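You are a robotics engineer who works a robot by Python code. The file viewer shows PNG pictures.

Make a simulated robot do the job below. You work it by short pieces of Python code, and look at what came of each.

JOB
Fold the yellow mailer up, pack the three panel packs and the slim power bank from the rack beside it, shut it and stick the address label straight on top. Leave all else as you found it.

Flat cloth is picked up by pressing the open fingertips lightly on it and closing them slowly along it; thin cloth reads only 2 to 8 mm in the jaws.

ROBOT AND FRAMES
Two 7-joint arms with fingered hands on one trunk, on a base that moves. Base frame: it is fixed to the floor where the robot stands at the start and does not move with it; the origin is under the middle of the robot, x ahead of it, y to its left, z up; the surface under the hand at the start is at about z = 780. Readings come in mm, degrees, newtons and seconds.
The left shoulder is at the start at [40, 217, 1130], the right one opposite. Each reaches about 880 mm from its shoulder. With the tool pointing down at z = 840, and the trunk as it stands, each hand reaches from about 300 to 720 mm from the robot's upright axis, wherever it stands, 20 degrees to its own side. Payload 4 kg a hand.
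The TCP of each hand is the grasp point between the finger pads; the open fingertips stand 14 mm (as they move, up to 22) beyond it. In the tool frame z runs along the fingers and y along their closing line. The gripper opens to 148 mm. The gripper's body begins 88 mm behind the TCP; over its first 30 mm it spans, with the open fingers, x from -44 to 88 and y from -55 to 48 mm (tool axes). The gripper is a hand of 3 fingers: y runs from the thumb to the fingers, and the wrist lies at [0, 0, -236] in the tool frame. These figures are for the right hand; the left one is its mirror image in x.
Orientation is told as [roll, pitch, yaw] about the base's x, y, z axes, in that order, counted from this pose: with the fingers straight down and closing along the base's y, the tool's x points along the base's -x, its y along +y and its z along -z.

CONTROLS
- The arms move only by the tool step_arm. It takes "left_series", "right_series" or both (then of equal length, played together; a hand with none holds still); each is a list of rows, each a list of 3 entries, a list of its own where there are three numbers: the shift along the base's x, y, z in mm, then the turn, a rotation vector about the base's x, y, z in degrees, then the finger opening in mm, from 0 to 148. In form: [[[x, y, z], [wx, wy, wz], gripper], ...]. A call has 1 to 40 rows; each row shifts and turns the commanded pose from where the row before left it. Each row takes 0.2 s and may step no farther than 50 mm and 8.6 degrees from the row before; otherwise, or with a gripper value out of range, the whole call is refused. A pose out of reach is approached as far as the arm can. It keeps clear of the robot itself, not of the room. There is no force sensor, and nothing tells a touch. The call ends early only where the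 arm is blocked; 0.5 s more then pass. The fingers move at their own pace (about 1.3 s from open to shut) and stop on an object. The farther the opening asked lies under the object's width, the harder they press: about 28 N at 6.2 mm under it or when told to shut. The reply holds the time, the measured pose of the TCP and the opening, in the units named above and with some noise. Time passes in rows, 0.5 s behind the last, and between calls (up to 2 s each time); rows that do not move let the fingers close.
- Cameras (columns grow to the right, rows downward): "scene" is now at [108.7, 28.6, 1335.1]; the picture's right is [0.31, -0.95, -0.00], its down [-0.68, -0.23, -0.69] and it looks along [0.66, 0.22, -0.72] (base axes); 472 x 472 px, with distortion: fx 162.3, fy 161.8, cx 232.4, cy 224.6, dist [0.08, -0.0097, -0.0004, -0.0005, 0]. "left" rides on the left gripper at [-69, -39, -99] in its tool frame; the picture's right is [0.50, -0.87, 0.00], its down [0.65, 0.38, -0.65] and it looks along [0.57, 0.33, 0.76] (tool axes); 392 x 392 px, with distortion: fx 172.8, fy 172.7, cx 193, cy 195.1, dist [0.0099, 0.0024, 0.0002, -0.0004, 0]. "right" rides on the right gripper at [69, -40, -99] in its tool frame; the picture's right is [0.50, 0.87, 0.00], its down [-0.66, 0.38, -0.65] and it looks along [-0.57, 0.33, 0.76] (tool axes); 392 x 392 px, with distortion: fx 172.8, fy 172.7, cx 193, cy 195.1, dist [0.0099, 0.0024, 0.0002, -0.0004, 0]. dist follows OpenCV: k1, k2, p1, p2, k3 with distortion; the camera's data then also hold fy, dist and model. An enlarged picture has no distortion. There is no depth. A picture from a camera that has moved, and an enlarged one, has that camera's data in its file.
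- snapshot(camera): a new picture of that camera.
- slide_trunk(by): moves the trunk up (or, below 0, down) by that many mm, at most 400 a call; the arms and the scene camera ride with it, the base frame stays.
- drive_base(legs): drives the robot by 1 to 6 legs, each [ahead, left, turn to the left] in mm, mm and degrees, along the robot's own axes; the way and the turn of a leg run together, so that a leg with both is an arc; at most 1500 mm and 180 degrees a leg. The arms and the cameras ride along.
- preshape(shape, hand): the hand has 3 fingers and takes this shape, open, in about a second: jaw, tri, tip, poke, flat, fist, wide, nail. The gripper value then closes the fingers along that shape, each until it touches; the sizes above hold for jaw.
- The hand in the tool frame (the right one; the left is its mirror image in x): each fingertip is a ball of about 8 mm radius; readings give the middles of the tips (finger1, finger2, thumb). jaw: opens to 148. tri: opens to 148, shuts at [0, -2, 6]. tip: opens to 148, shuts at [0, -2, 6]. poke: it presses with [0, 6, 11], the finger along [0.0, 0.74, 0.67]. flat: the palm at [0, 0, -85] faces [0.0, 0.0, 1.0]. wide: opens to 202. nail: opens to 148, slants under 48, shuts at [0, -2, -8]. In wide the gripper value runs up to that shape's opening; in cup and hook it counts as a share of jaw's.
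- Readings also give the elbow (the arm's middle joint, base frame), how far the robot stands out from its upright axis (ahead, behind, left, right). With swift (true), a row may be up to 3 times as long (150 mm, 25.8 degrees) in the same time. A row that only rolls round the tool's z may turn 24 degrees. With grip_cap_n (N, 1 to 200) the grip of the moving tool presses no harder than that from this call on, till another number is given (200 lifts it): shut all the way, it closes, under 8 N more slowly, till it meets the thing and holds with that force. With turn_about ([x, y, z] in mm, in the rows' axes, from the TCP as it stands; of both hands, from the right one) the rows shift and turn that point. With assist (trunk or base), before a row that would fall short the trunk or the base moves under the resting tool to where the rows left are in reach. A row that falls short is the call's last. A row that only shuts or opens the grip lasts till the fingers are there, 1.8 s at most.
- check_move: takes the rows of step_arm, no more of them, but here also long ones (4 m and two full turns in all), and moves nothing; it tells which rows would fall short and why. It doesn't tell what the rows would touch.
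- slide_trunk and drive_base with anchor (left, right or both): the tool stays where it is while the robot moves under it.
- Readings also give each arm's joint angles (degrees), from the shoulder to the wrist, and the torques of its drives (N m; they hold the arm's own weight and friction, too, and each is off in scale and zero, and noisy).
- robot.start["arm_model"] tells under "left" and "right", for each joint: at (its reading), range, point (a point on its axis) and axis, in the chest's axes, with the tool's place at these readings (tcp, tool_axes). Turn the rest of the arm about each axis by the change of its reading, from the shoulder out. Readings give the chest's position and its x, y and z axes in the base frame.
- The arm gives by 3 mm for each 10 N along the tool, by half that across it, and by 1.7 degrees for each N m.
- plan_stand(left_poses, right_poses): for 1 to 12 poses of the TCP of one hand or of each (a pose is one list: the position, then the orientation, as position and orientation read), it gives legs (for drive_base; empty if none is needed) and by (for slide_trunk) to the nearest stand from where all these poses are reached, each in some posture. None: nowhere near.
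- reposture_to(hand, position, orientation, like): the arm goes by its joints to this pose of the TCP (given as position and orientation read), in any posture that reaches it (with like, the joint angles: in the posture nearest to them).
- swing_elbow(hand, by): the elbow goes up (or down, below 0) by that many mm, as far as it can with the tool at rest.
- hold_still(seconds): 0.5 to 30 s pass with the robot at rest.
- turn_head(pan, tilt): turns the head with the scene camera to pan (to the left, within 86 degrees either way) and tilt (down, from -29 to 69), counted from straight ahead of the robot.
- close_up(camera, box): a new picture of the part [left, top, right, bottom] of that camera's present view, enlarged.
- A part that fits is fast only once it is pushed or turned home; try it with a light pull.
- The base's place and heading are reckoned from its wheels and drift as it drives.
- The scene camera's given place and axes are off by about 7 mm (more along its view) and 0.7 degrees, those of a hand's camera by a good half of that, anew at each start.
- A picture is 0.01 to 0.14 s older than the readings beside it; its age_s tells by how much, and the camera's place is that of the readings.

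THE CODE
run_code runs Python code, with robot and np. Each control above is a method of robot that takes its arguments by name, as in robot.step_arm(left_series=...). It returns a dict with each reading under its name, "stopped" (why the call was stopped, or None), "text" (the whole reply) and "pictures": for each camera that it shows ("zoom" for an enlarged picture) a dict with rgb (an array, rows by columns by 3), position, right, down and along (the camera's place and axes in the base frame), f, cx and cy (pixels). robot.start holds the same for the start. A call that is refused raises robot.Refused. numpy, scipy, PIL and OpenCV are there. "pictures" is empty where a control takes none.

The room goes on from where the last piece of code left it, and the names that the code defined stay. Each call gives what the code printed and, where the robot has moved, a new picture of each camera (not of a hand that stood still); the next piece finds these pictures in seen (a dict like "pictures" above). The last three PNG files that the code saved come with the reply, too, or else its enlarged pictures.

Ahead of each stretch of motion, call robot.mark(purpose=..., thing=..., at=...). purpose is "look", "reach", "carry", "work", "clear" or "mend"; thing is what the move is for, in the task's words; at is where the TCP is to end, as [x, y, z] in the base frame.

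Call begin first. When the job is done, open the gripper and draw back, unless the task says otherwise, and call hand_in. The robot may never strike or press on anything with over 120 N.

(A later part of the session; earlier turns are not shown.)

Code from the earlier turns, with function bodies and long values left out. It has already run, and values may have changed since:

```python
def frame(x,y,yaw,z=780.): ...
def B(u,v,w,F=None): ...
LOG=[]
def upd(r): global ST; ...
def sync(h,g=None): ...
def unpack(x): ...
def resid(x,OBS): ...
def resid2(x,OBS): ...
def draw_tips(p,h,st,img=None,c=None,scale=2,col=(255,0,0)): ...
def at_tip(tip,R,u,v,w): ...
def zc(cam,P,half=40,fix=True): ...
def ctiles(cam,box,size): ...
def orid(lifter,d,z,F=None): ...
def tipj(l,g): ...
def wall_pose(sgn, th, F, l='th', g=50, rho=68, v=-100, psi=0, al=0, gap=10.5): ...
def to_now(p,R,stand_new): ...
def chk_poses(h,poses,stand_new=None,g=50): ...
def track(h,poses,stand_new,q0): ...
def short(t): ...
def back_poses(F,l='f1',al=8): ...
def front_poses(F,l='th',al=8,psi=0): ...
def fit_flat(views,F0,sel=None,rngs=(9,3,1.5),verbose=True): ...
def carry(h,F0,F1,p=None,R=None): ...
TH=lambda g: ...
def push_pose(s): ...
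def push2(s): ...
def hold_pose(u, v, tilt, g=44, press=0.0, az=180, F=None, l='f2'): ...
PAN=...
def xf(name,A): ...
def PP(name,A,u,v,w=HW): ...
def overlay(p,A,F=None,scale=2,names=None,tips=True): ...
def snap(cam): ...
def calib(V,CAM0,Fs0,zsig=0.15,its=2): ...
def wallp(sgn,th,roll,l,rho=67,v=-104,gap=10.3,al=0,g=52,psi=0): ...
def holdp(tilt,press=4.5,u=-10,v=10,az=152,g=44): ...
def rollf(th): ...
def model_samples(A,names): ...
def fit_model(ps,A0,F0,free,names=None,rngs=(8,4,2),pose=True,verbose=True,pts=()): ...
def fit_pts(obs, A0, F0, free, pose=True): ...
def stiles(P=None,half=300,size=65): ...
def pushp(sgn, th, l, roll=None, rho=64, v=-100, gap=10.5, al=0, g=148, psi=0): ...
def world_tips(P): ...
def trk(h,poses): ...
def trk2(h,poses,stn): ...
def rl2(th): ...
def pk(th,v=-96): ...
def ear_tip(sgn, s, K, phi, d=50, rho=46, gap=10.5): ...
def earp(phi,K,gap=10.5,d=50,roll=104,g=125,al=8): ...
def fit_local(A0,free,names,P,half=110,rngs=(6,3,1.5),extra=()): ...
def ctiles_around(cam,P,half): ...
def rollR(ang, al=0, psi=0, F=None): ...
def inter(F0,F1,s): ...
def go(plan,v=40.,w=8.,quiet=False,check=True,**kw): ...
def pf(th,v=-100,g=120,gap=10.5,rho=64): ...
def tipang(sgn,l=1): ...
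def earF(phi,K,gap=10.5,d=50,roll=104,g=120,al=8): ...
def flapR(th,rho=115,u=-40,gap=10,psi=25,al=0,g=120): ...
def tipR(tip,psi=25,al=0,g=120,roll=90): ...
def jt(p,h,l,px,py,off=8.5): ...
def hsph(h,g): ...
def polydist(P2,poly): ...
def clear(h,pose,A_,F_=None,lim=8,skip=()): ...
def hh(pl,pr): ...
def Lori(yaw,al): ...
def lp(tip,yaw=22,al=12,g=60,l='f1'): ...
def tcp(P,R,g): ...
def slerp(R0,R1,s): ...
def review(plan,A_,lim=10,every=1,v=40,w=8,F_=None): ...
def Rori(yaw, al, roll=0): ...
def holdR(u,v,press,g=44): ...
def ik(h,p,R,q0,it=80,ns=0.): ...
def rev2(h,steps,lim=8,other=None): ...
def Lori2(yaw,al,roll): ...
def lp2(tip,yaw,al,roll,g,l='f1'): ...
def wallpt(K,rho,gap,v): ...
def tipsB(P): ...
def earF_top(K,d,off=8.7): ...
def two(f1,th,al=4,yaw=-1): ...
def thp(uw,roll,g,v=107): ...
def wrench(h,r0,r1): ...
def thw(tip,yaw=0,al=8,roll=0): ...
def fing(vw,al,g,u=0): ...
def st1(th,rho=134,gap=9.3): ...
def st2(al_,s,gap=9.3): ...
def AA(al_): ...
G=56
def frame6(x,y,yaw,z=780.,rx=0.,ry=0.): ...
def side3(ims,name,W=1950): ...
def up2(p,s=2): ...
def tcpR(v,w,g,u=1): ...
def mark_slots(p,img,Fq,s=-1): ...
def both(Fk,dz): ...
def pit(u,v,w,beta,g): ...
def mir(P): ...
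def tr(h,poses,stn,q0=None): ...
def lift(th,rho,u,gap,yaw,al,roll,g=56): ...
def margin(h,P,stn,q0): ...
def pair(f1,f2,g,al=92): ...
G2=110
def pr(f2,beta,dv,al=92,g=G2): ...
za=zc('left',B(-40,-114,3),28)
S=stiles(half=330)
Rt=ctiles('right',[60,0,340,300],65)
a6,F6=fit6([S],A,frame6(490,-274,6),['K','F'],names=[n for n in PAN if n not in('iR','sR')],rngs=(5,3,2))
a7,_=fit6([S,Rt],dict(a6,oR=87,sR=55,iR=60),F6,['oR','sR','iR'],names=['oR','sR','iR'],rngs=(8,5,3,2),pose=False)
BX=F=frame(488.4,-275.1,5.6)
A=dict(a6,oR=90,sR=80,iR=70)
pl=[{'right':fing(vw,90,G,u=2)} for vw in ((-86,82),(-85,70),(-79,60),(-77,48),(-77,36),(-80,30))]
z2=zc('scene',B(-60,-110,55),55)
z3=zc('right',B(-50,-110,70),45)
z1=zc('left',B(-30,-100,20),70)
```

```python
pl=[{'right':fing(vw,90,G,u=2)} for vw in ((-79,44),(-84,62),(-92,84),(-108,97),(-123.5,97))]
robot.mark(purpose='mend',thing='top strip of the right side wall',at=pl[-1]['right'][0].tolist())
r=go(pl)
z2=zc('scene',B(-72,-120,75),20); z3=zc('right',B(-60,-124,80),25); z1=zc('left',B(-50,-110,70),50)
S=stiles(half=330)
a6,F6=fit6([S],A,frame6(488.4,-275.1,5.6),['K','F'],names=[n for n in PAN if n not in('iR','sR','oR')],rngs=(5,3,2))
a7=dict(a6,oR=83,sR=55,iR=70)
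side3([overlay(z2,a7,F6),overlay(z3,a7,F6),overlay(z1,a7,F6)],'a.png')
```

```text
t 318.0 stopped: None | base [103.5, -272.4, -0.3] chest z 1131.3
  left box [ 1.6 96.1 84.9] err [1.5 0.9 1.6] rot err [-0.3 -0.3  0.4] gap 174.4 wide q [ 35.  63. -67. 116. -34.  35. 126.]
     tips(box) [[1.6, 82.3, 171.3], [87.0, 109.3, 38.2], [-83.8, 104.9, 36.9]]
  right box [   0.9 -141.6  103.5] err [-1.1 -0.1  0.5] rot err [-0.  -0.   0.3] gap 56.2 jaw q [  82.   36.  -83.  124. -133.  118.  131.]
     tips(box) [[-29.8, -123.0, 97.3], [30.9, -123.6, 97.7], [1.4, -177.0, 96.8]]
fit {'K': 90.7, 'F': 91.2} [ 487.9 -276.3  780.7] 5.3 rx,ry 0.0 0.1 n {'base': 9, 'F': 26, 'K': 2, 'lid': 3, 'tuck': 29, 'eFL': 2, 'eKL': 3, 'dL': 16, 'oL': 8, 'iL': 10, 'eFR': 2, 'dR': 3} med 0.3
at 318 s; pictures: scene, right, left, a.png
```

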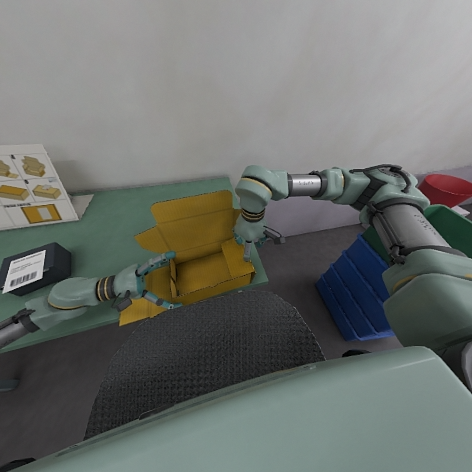

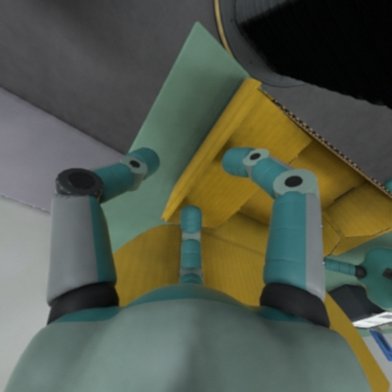

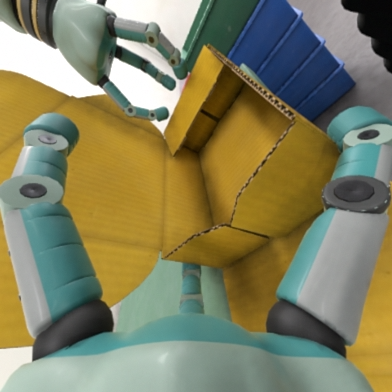

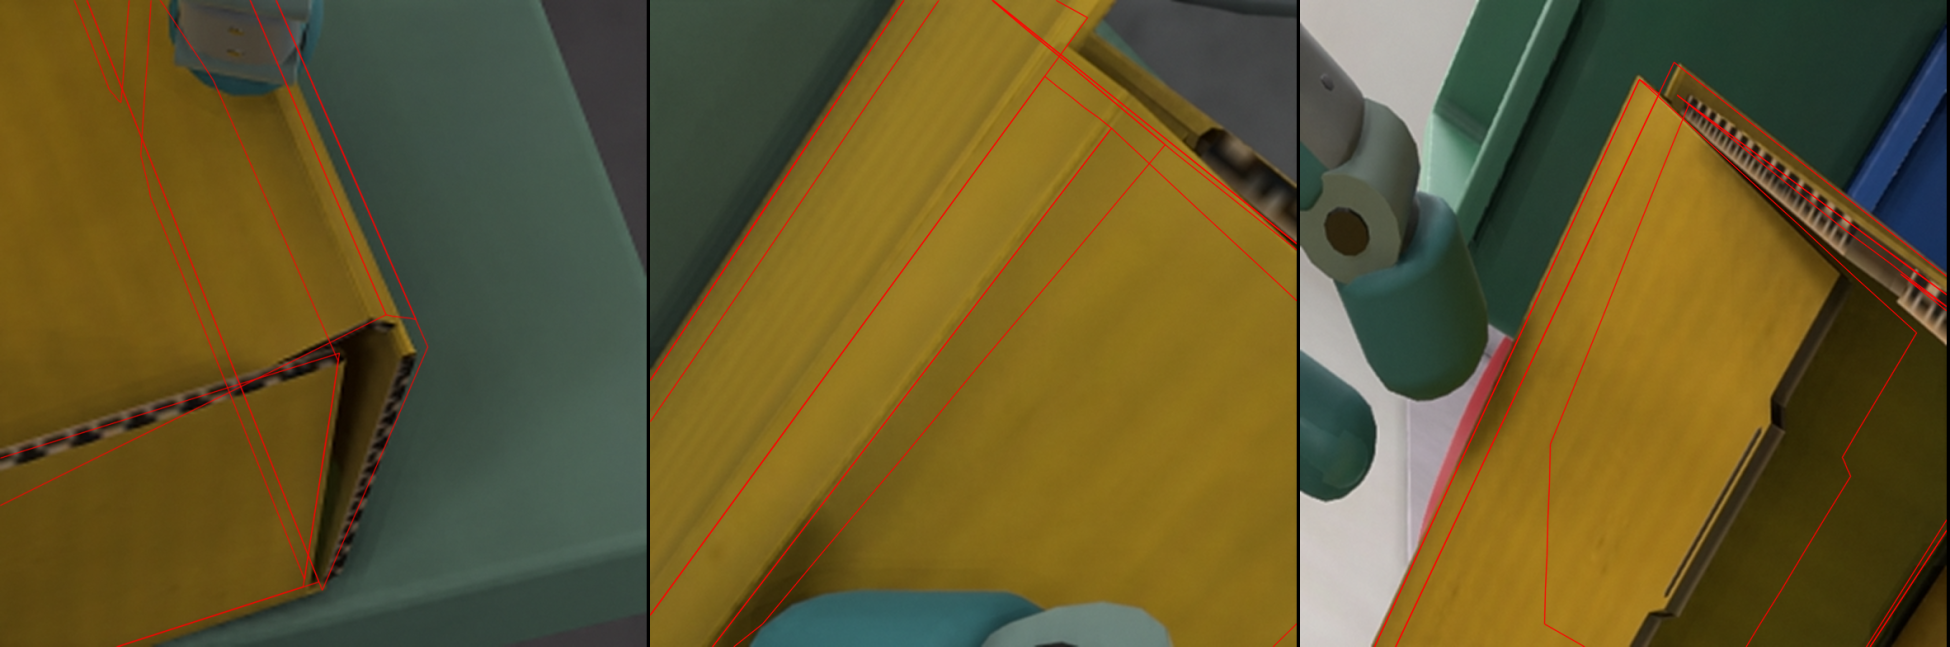

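```python
BX=F=frame(488.0,-276.2,5.4)
pl=[{'right':fing(vw,90,G,u=2)} for vw in ((-123.3,90),(-124,86),(-125.5,82),(-127,78))]
robot.mark(purpose='work',thing='top strip of the right side wall',at=pl[-1]['right'][0].tolist())
r=go(pl)
z2=zc('scene',B(-72,-120,75),20); z3=zc('right',B(-60,-124,80),25); z1=zc('left',B(-30,-110,70),70)
a7=dict(a6,oR=80,sR=105,iR=0)
side3([overlay(z2,a7,F),overlay(z3,a7,F),overlay(z1,a7,F)],'a.png')
side3([up2(z2),up2(z3),up2(z1)],'b.png')
```

```text
t 319.6 stopped: None | base [103.4, -272.4, -0.3] chest z 1131.2
  left box [ 1.3 97.7 85. ] err [1.  1.4 1.7] rot err [-0.4 -0.4  0.3] gap 171.5 wide q [ 35.  62. -67. 116. -34.  35. 126.]
     tips(box) [[1.3, 84.0, 171.5], [85.3, 108.6, 39.2], [-82.8, 105.7, 36.2]]
  right box [   0.1 -143.1   93.1] err [-1.9  1.9  9.1] rot err [ 0.4 -0.1  0.1] gap 57.1 jaw q [  82.   38.  -84.  124. -133.  115.  132.]
     tips(box) [[-30.9, -126.3, 87.6], [31.2, -126.8, 87.3], [0.5, -178.5, 86.2]]
at 320 s; pictures: scene, right, a.png, b.png
```

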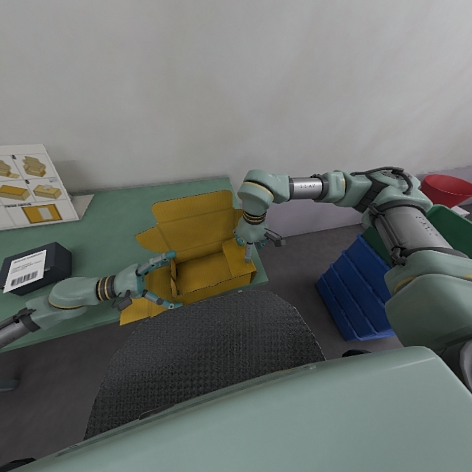

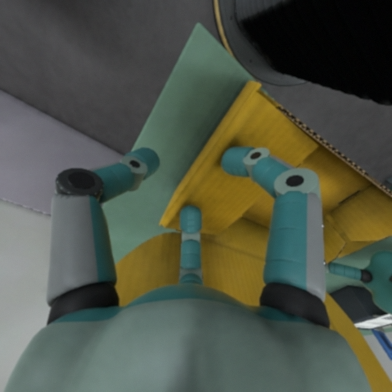

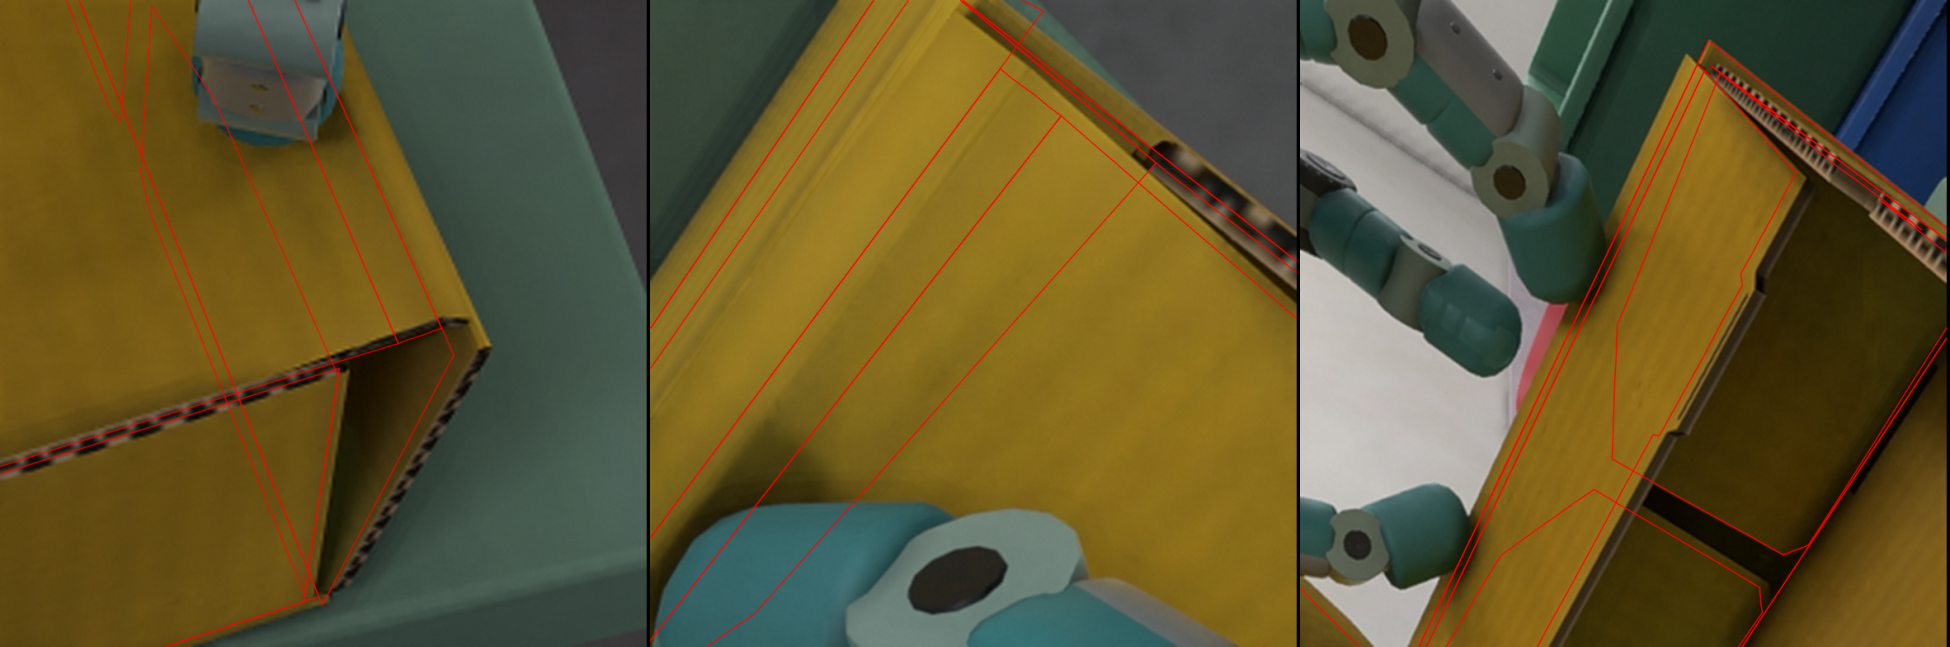

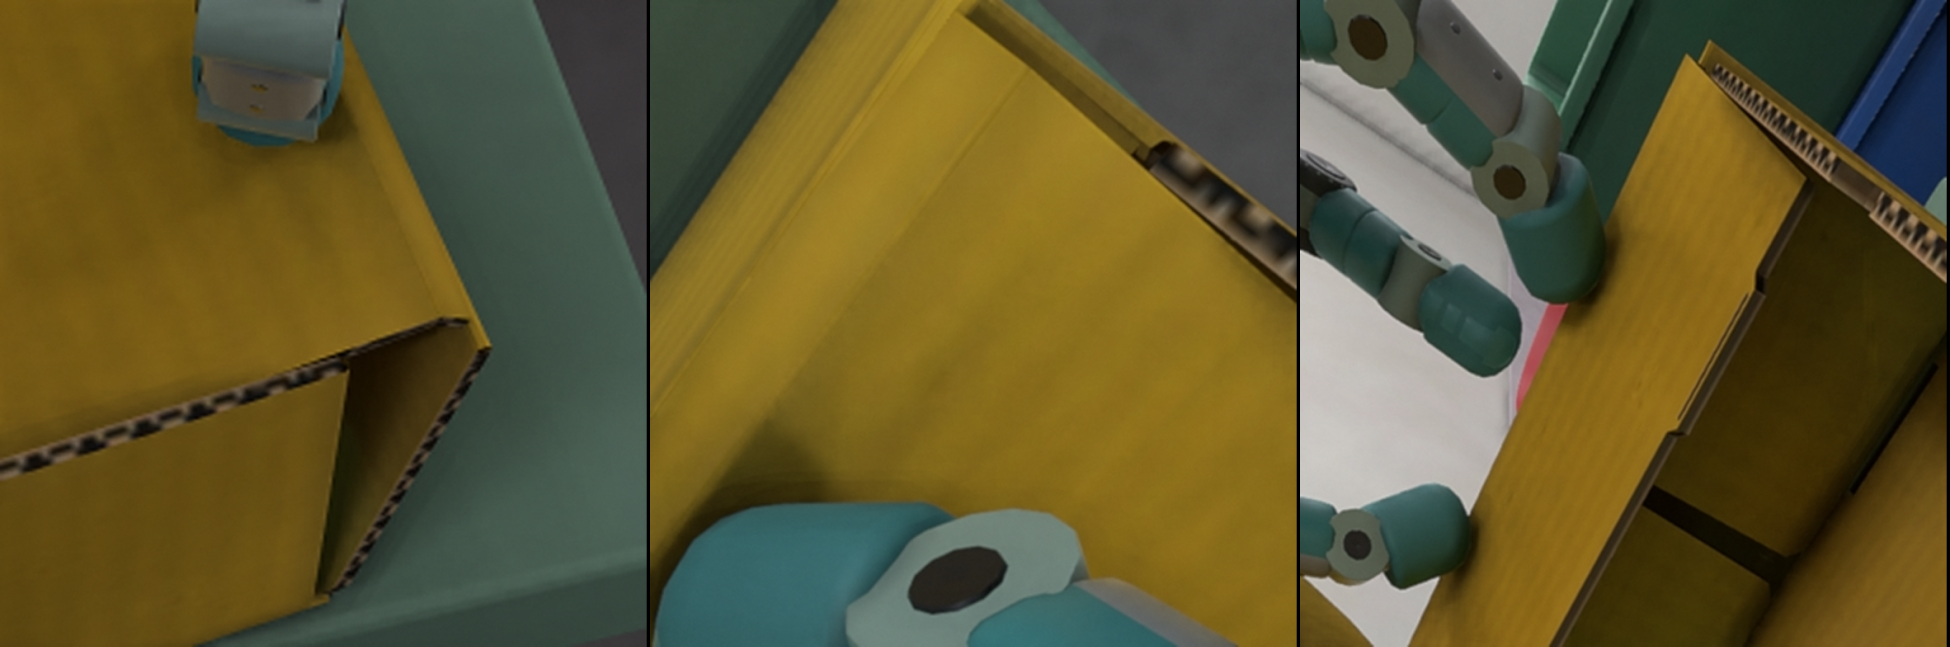

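```python
k2=472/647; k3=392/647
def cs(z2,z3,obs,a0):
    o=[(z,x*k,y*k,n,u,v) for z,k,x,y,n,u,v in obs]
    return fit_pts(o,a0,F,['oR','sR','iR'],pose=False)[0]
a8=cs(z2,z3,[(z2,k2,486,349,'oR',-78.2,-196.3),(z2,k2,445,321,'sR',-74,-202.7),(z2,k2,467,322,'sR',-74,-196.3),(z3,k3,380,65,'sR',-74,-202.7),(z3,k3,312,12,'sR',-74,-196.3),(z1,k3,507,180,'iR',-71.1,-275.8)],dict(a6,oR=76,sR=75,iR=35))
print(PP('sR',a8,0,-202.7),PP('oR',a8,0,-196.3))
pl=[{'right':fing(vw,90,G,u=2)} for vw in ((-128,91),(-133,93))]
robot.mark(purpose='mend',thing='top strip of the right side wall',at=pl[-1]['right'][0].tolist())
r=go(pl)
z2=zc('scene',B(-72,-125,75),20); z3=zc('right',B(-66,-130,80),25); z1=zc('left',B(-30,-110,70),70)
side3([overlay(z2,a8,F),overlay(z3,a8,F),overlay(z1,a8,F)],'a.png')
```

```text
pts {'oR': 76.5, 'sR': 62.4, 'iR': 52.7} [ 488.  -276.2  780. ] 5.4 res [-0.4 -0.1 -0.4 -0.5  0.5 -0.1 -1.   1.1 -1.   1.2  0.1 -0.1]
[   0.  -133.6   79. ] [   0.  -138.4   74.8]
t 320.8 stopped: None | base [103.5, -272.4, -0.3] chest z 1130.1
  left box [ 1.9 97.3 84.8] err [1.6 1.  1.5] rot err [-0.3 -0.1  0.3] gap 172.7 wide q [ 35.  63. -67. 116. -34.  35. 126.]
     tips(box) [[2.2, 83.4, 171.2], [85.5, 109.5, 38.8], [-83.2, 106.1, 36.2]]
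  right box [   0.8 -150.9  100.9] err [-1.2  0.1  1.9] rot err [-0.   0.2  0. ] gap 54.6 jaw q [  83.   38.  -84.  124. -132.  116.  131.]
     tips(box) [[-29.6, -132.8, 94.3], [32.3, -132.9, 93.3], [1.1, -186.3, 94.2]]
at 321 s; pictures: scene, right, a.png
```

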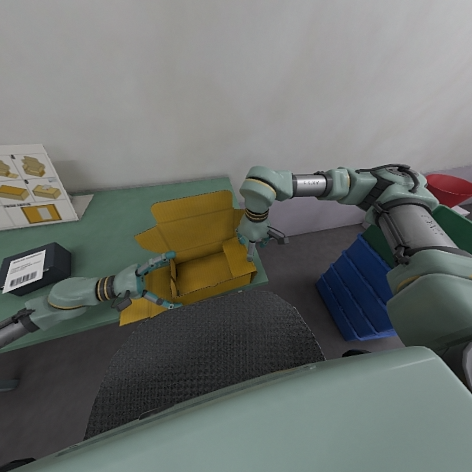

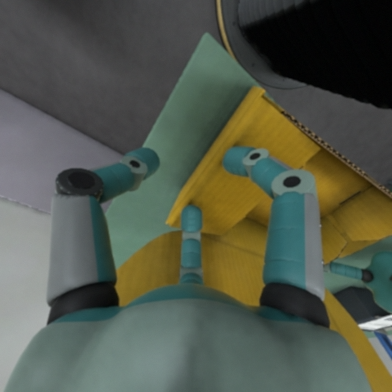

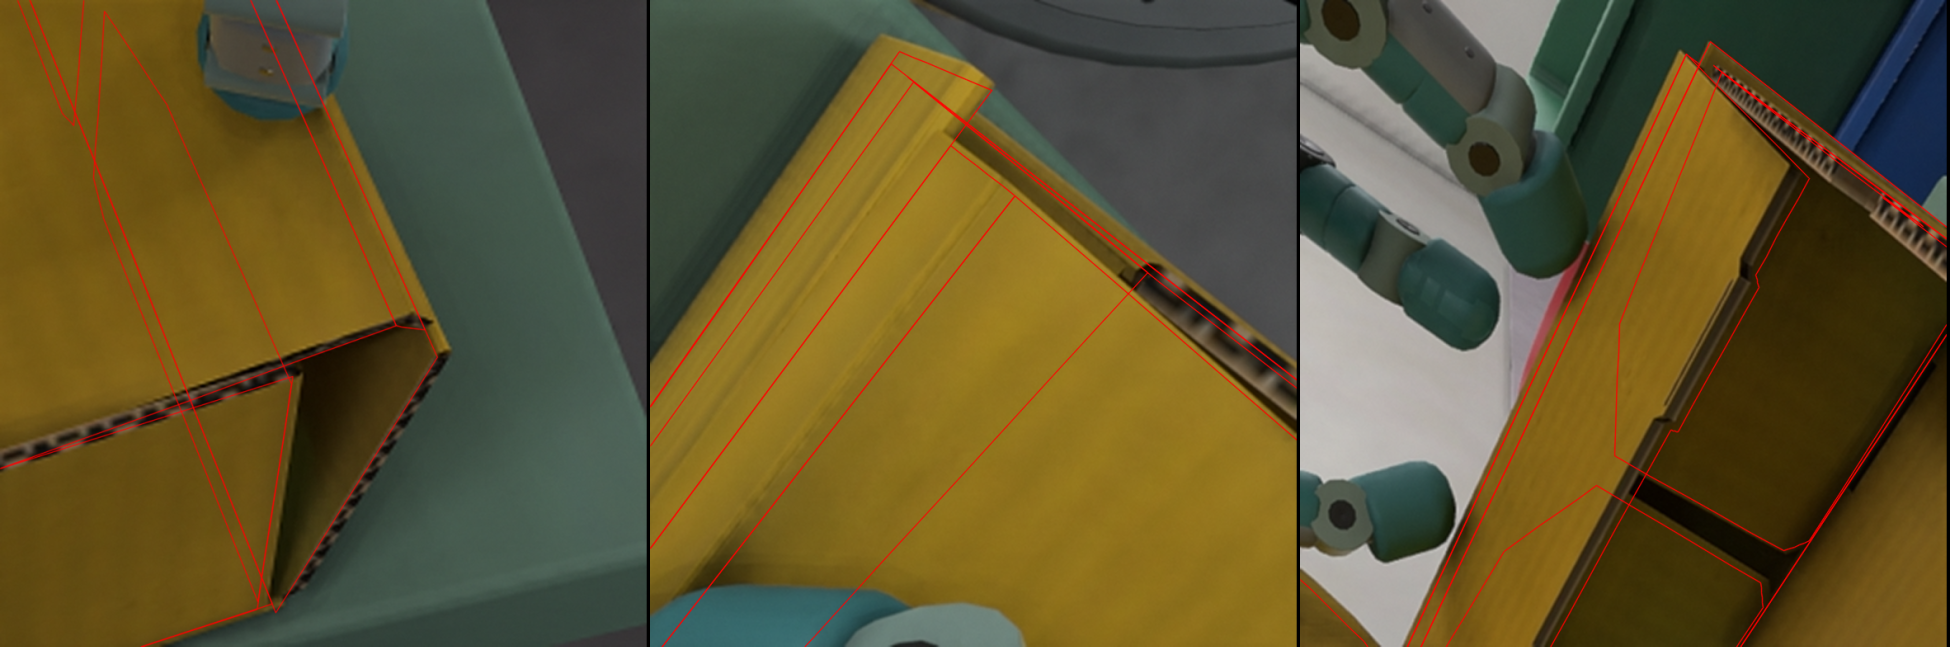

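```python
pl=[{'right':fing(vw,90,G,u=2)} for vw in ((-134.3,88),(-134.5,83),(-134.5,78),(-134.5,73))]
robot.mark(purpose='work',thing='top strip of the right side wall',at=pl[-1]['right'][0].tolist())
r=go(pl)
z2=zc('scene',B(-72,-125,75),20); z3=zc('right',B(-66,-130,80),25); z1=zc('left',B(-30,-110,70),70)
a9=dict(a8,oR=73,sR=105,iR=-5)
side3([overlay(z2,a9,F),overlay(z3,a9,F),overlay(z1,a9,F)],'a.png')
```

```text
t 322.2 stopped: None | base [103.4, -272.4, -0.3] chest z 1130.8
  left box [ 1.2 97.1 85.1] err [1.  0.8 1.8] rot err [-0.4 -0.2  0.3] gap 174.1 wide q [ 35.  62. -67. 116. -34.  35. 126.]
     tips(box) [[2.1, 83.6, 172.9], [85.8, 109.5, 39.5], [-82.8, 105.5, 38.1]]
  right box [   1.1 -151.3   91.6] err [-0.9  1.2 12.6] rot err [ 0.5 -0.4 -0.1] gap 57.3 jaw q [  82.   39.  -84.  124. -133.  115.  131.]
     tips(box) [[-31.0, -135.8, 87.1], [32.2, -136.7, 86.7], [1.4, -186.6, 84.6]]
at 322 s; pictures: scene, right, a.png
```

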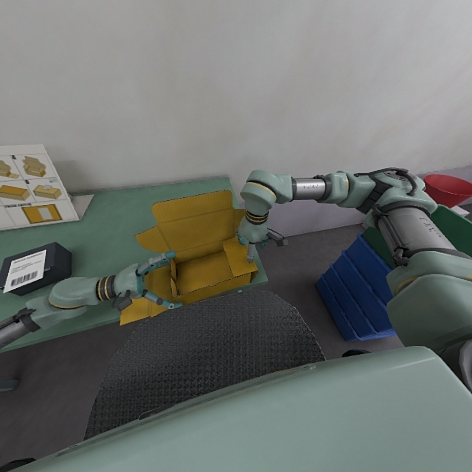

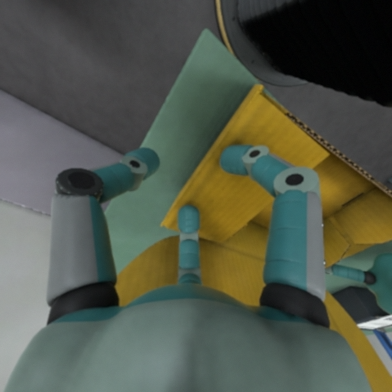

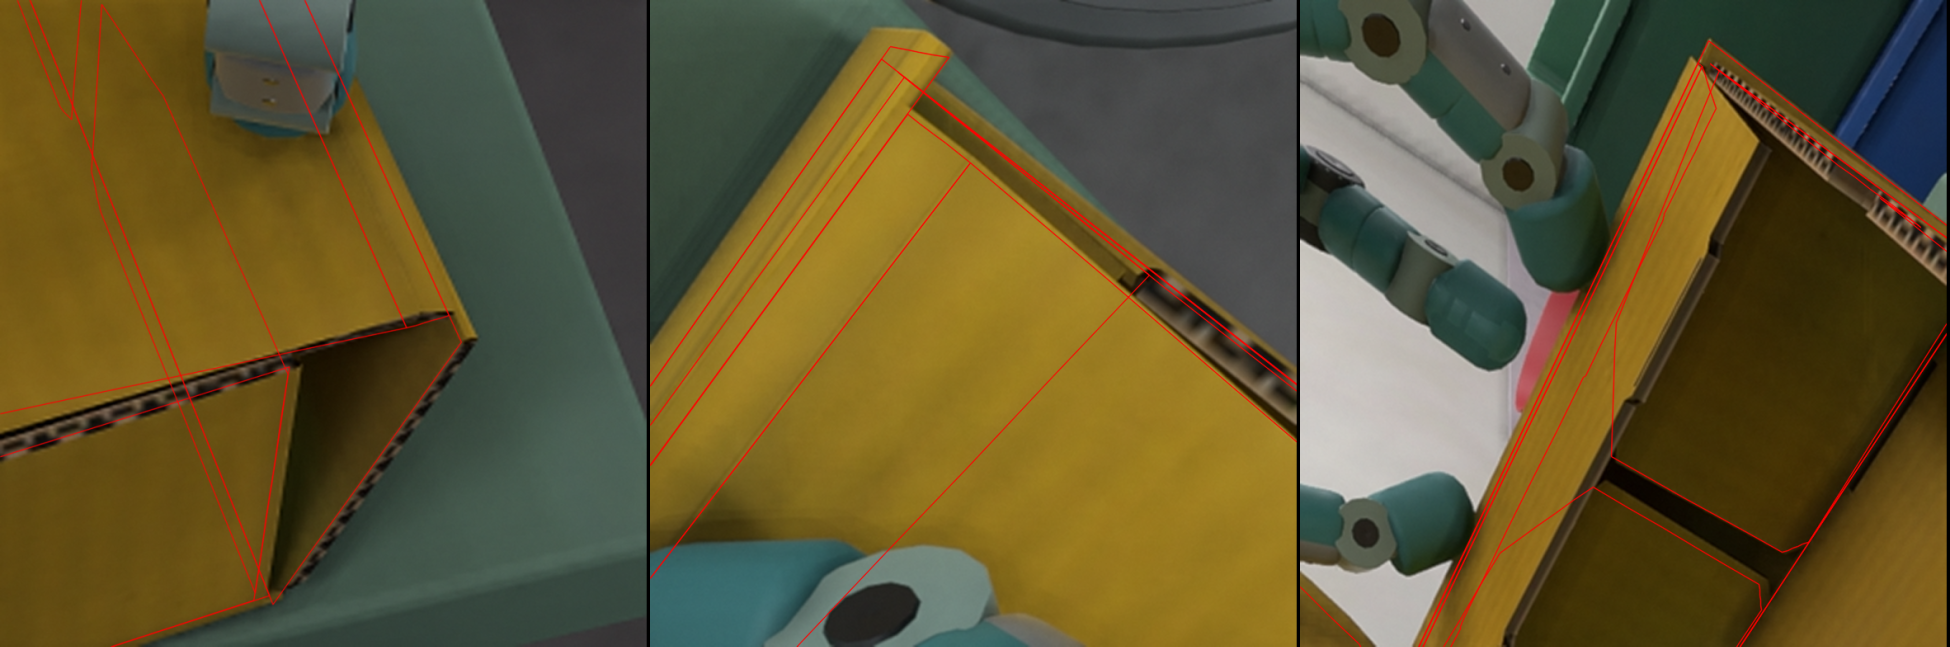

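```python
pl=[{'right':fing(vw,90,G,u=2)} for vw in ((-137.5,72),(-140.5,71),(-143.5,69.5))]
robot.mark(purpose='work',thing='top strip of the right side wall',at=pl[-1]['right'][0].tolist())
r=go(pl)
z2=zc('scene',B(-72,-130,72),20); z3=zc('right',B(-66,-140,76),25); z1=zc('left',B(-30,-110,70),70)
a9=dict(a8,oR=66,sR=105,iR=5)
side3([overlay(z2,a9,F),overlay(z3,a9,F),overlay(z1,a9,F)],'a.png')
```

```text
t 323.6 stopped: None | base [103.4, -272.4, -0.3] chest z 1132.2
  left box [ 0.8 98.1 85. ] err [0.5 1.8 1.7] rot err [-0.4 -0.2  0.3] gap 168.1 wide q [ 35.  62. -67. 116. -34.  35. 126.]
     tips(box) [[1.5, 82.3, 165.7], [85.6, 109.4, 40.4], [-82.4, 105.1, 37.9]]
  right box [   0.6 -160.2   91.6] err [-1.4  1.3 16.1] rot err [1.5 0.1 0.2] gap 56.9 jaw q [  81.   41.  -84.  124. -132.  114.  129.]
     tips(box) [[-30.2, -139.1, 86.0], [31.1, -138.2, 85.4], [1.0, -195.4, 84.0]]
at 324 s; pictures: scene, right, left, a.png
```

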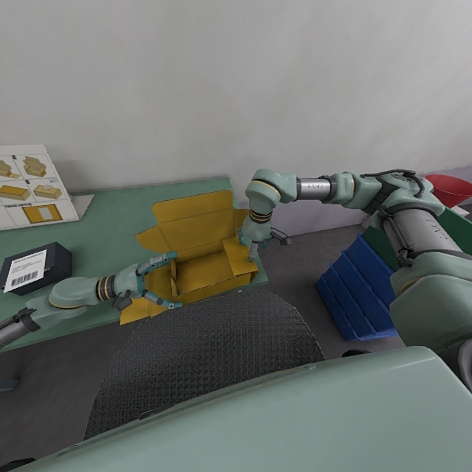

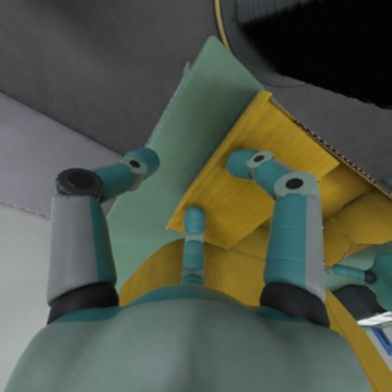

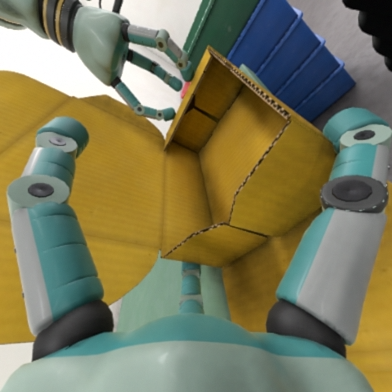

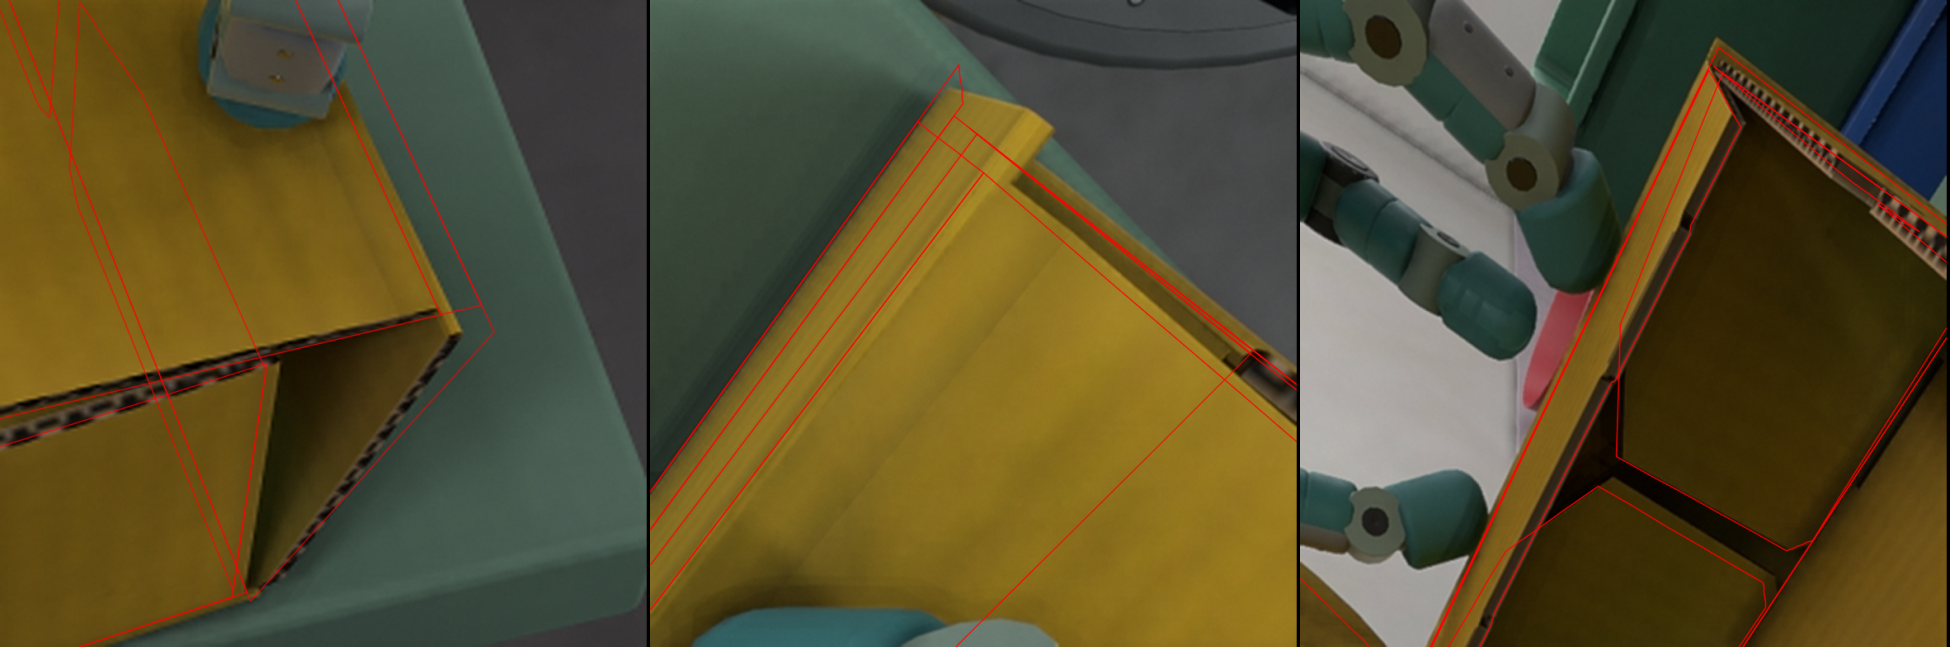

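```python
upd(robot.hold_still(seconds=8))
pl=[{'right':fing(vw,90,G,u=2)} for vw in ((-141,86),(-135,100))]
go(pl,quiet=True)
z0=zc('scene',B(-72,-115,75),45)
pl=[{'right':fing(vw,al,G,u=2)} for vw,al in (((-115,118),82),((-92,116),76),((-82,102),76),((-77,88),80),((-76,76),85),((-76,64),89),((-76,52),90),((-76,40),90),((-77,32),90))]
robot.mark(purpose='work',thing='right side wall of the mailer (tabs into slots)',at=pl[-1]['right'][0].tolist())
r=go(pl)
z2=zc('scene',B(-70,-113,65),25); z3=zc('right',B(-65,-114,75),25); z1=zc('left',B(-30,-100,20),70)
A.update(oR=90,sR=90,iR=64)
side3([up2(z0),overlay(z2,A,F),overlay(z3,A,F),mark_slots(z1,overlay(z1,A,F),F)],'a.png')
```

```text
!!!  stopped in row 9 (right hand): the arm was blocked; the commanded pose is now the measured one {'stopped in row 9 (right hand)': 'the arm was blocked; the commanded pose is now the measured one'}
t 334.9 stopped: stopped in row 9 (right hand): the arm was blocked; the commanded pose is now the measured one | base [103.5, -272.2, -0.3] chest z 1131.6
  left box [ 2.  98.3 83.5] err [1.7 2.  0.2] rot err [-0.2 -0.   0.2] gap 170.7 wide q [ 35.  62. -68. 116. -34.  35. 126.]
     tips(box) [[3.1, 84.1, 171.4], [86.6, 109.7, 36.9], [-82.1, 107.1, 35.8]]
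  right box [  5.  -94.3  84.6] err [ 3.   0.7 46.6] rot err [-4.5 -0.3 -0.3] gap 54.4 jaw q [  83.   26.  -88.  120. -137.  119.  138.]
     tips(box) [[-26.6, -75.8, 76.9], [38.8, -76.3, 77.1], [4.0, -134.4, 79.0]]
Traceback (most recent call last):
  File "code138", line 8, in <module>
    r=go(pl)
  File "code66", line 13, in go
    if r['stopped'] or any('out of reach' in k for k in odd): rep(r); raise RuntimeError('call ended early')
                                                                      ^^^^^^^^^^^^^^^^^^^^^^^^^^^^^^^^^^^^^^
RuntimeError: call ended early
at 335 s; pictures: scene, right, 1778_zoom.png
```

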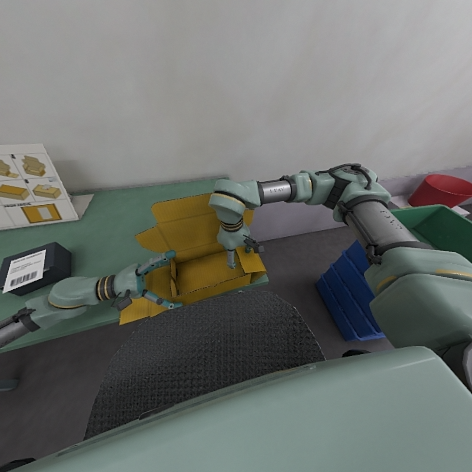

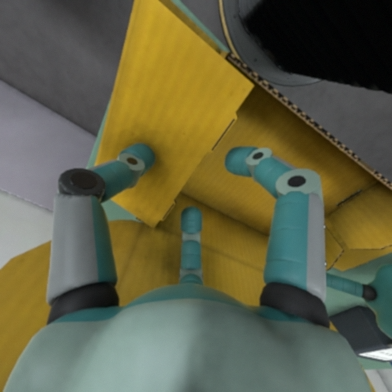

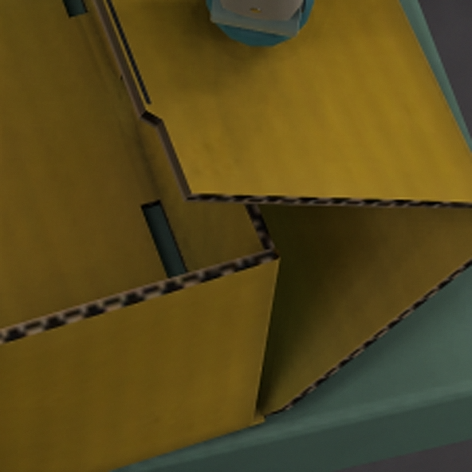

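```python
print(LOG[-1]['text'][:900])
sync('right',56.)
print(wrench('right',LOG[-2],LOG[-1]))
S=stiles(half=330)
a6,F6=fit6([S],A,frame6(488.0,-276.2,5.4),['K','F'],names=[n for n in PAN if n not in('iR','sR','oR')],rngs=(5,3,2))
z2=zc('scene',B(-30,-130,60),100); z3=zc('right',B(-30,-130,60),90); z1=zc('left',B(-10,-110,60),100)
a9=dict(a6,oR=55,sR=100,iR=10)
side3([overlay(z2,a9,F6),overlay(z3,a9,F6),overlay(z1,a9,F6)],'a.png')
```

```text
time_s: 334.9
left_position: [480.7, -178.2, 863.5]
left_orientation: [74.7, -59.1, -160.0]
left_finger_gap: 170.7
left_shape: wide
left_fingertips: [[-76.7, 45.2, 2.1], [83.5, 49.8, -3.0], [0.3, -97.0, -4.3]]
left_joint angles: [35.2, 62.5, -67.5, 115.8, -34.0, 35.2, 126.4]
left_joint torques: [9.16, 9.33, 5.12, 3.08, 0.29, 0.0, 0.07]
left_elbow: [268.5, 250.1, 981.0]
right_position: [501.9, -369.6, 864.6]
right_orientation: [-4.5, -0.3, 5.1]
right_finger_gap: 54.4
right_shape: jaw
right_fingertips: [[31.8, 18.9, 6.1], [-33.6, 18.7, 6.2], [0.9, -39.6, 8.7]]
right_joint angles: [83.2, 26.5, -87.8, 120.5, -136.9, 119.4, 137.8]
right_joint torques: [12.9, 1.69, 4.33, 0.47, -0.35, -0.82, -0.25]
right_elbow: [482.4, -634.5, 1092.0]
right joints allow a turn about the tool's z of: [50.0, -330.0]
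trunk travel left (down, up): [-303.0, 203.0]
robot x, y, heading: [103.5, -272.2, -0.3]
stands ou
(array([-2.6,  0.4, -1. , -0.1, -0.6, -0.9, -0. ]), array([-0. , -1.3, -8.4]), array([ 1.4, -0.5,  0. ]))
fit {'K': 90.9, 'F': 91.5} [ 487.6 -275.7  780.9] 4.8 rx,ry -0.0 0.1 n {'base': 17, 'F': 26, 'tuck': 20, 'eFL': 2, 'eKL': 1, 'dL': 17, 'oL': 9, 'sL': 1, 'iL': 10, 'eFR': 2, 'dR': 8} med 0.17
at 336 s; pictures: a.png
```

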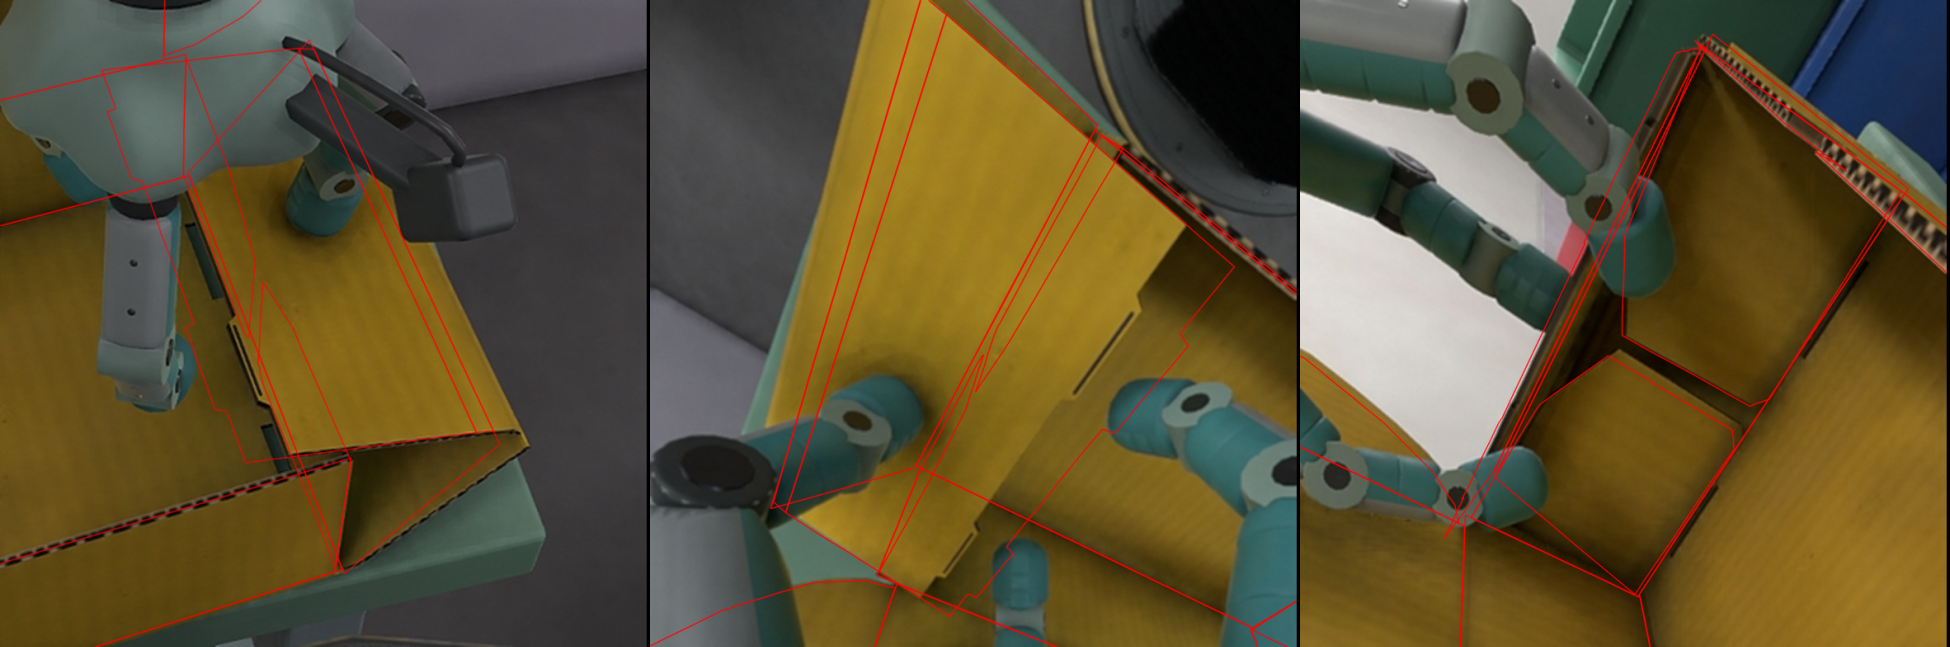

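```python
BX=F=frame(487.6,-275.7,4.8); A=dict(a6)
pl=[{'right':fing(vw,al,G,u=2)} for vw,al in (((-80,100),85),((-95,130),75),((-130,138),60))]
robot.mark(purpose='mend',thing='right side wall of the mailer',at=pl[-1]['right'][0].tolist())
r=go(pl)
z2=zc('scene',B(-50,-140,65),75); z3=zc('right',B(-30,-140,70),90); z1=zc('left',B(-10,-120,80),100)
a9=dict(a6,oR=48,sR=68,iR=20)
side3([overlay(z2,a9,F),overlay(z3,a9,F),overlay(z1,a9,F)],'a.png')
```

```text
t 337.6 stopped: None | base [103.5, -272.4, -0.3] chest z 1132.6
  left box [ 0.5 96.6 83.3] err [0.8 0.9 0. ] rot err [-0.2 -0.2  0.3] gap 167.5 wide q [ 35.  63. -67. 116. -34.  35. 126.]
     tips(box) [[0.8, 82.6, 167.9], [84.7, 108.9, 36.4], [-84.2, 103.7, 34.6]]
  right box [   0.5 -149.9  130.1] err [-1.5 -1.3 -4.1] rot err [ 1.7 -0.2  0.1] gap 57.0 jaw q [  64.   54.  -59.  123. -110.   94.  121.]
     tips(box) [[-31.0, -131.3, 134.2], [30.7, -130.7, 134.3], [0.6, -178.0, 106.0]]
at 338 s; pictures: scene, right, left, a.png
```

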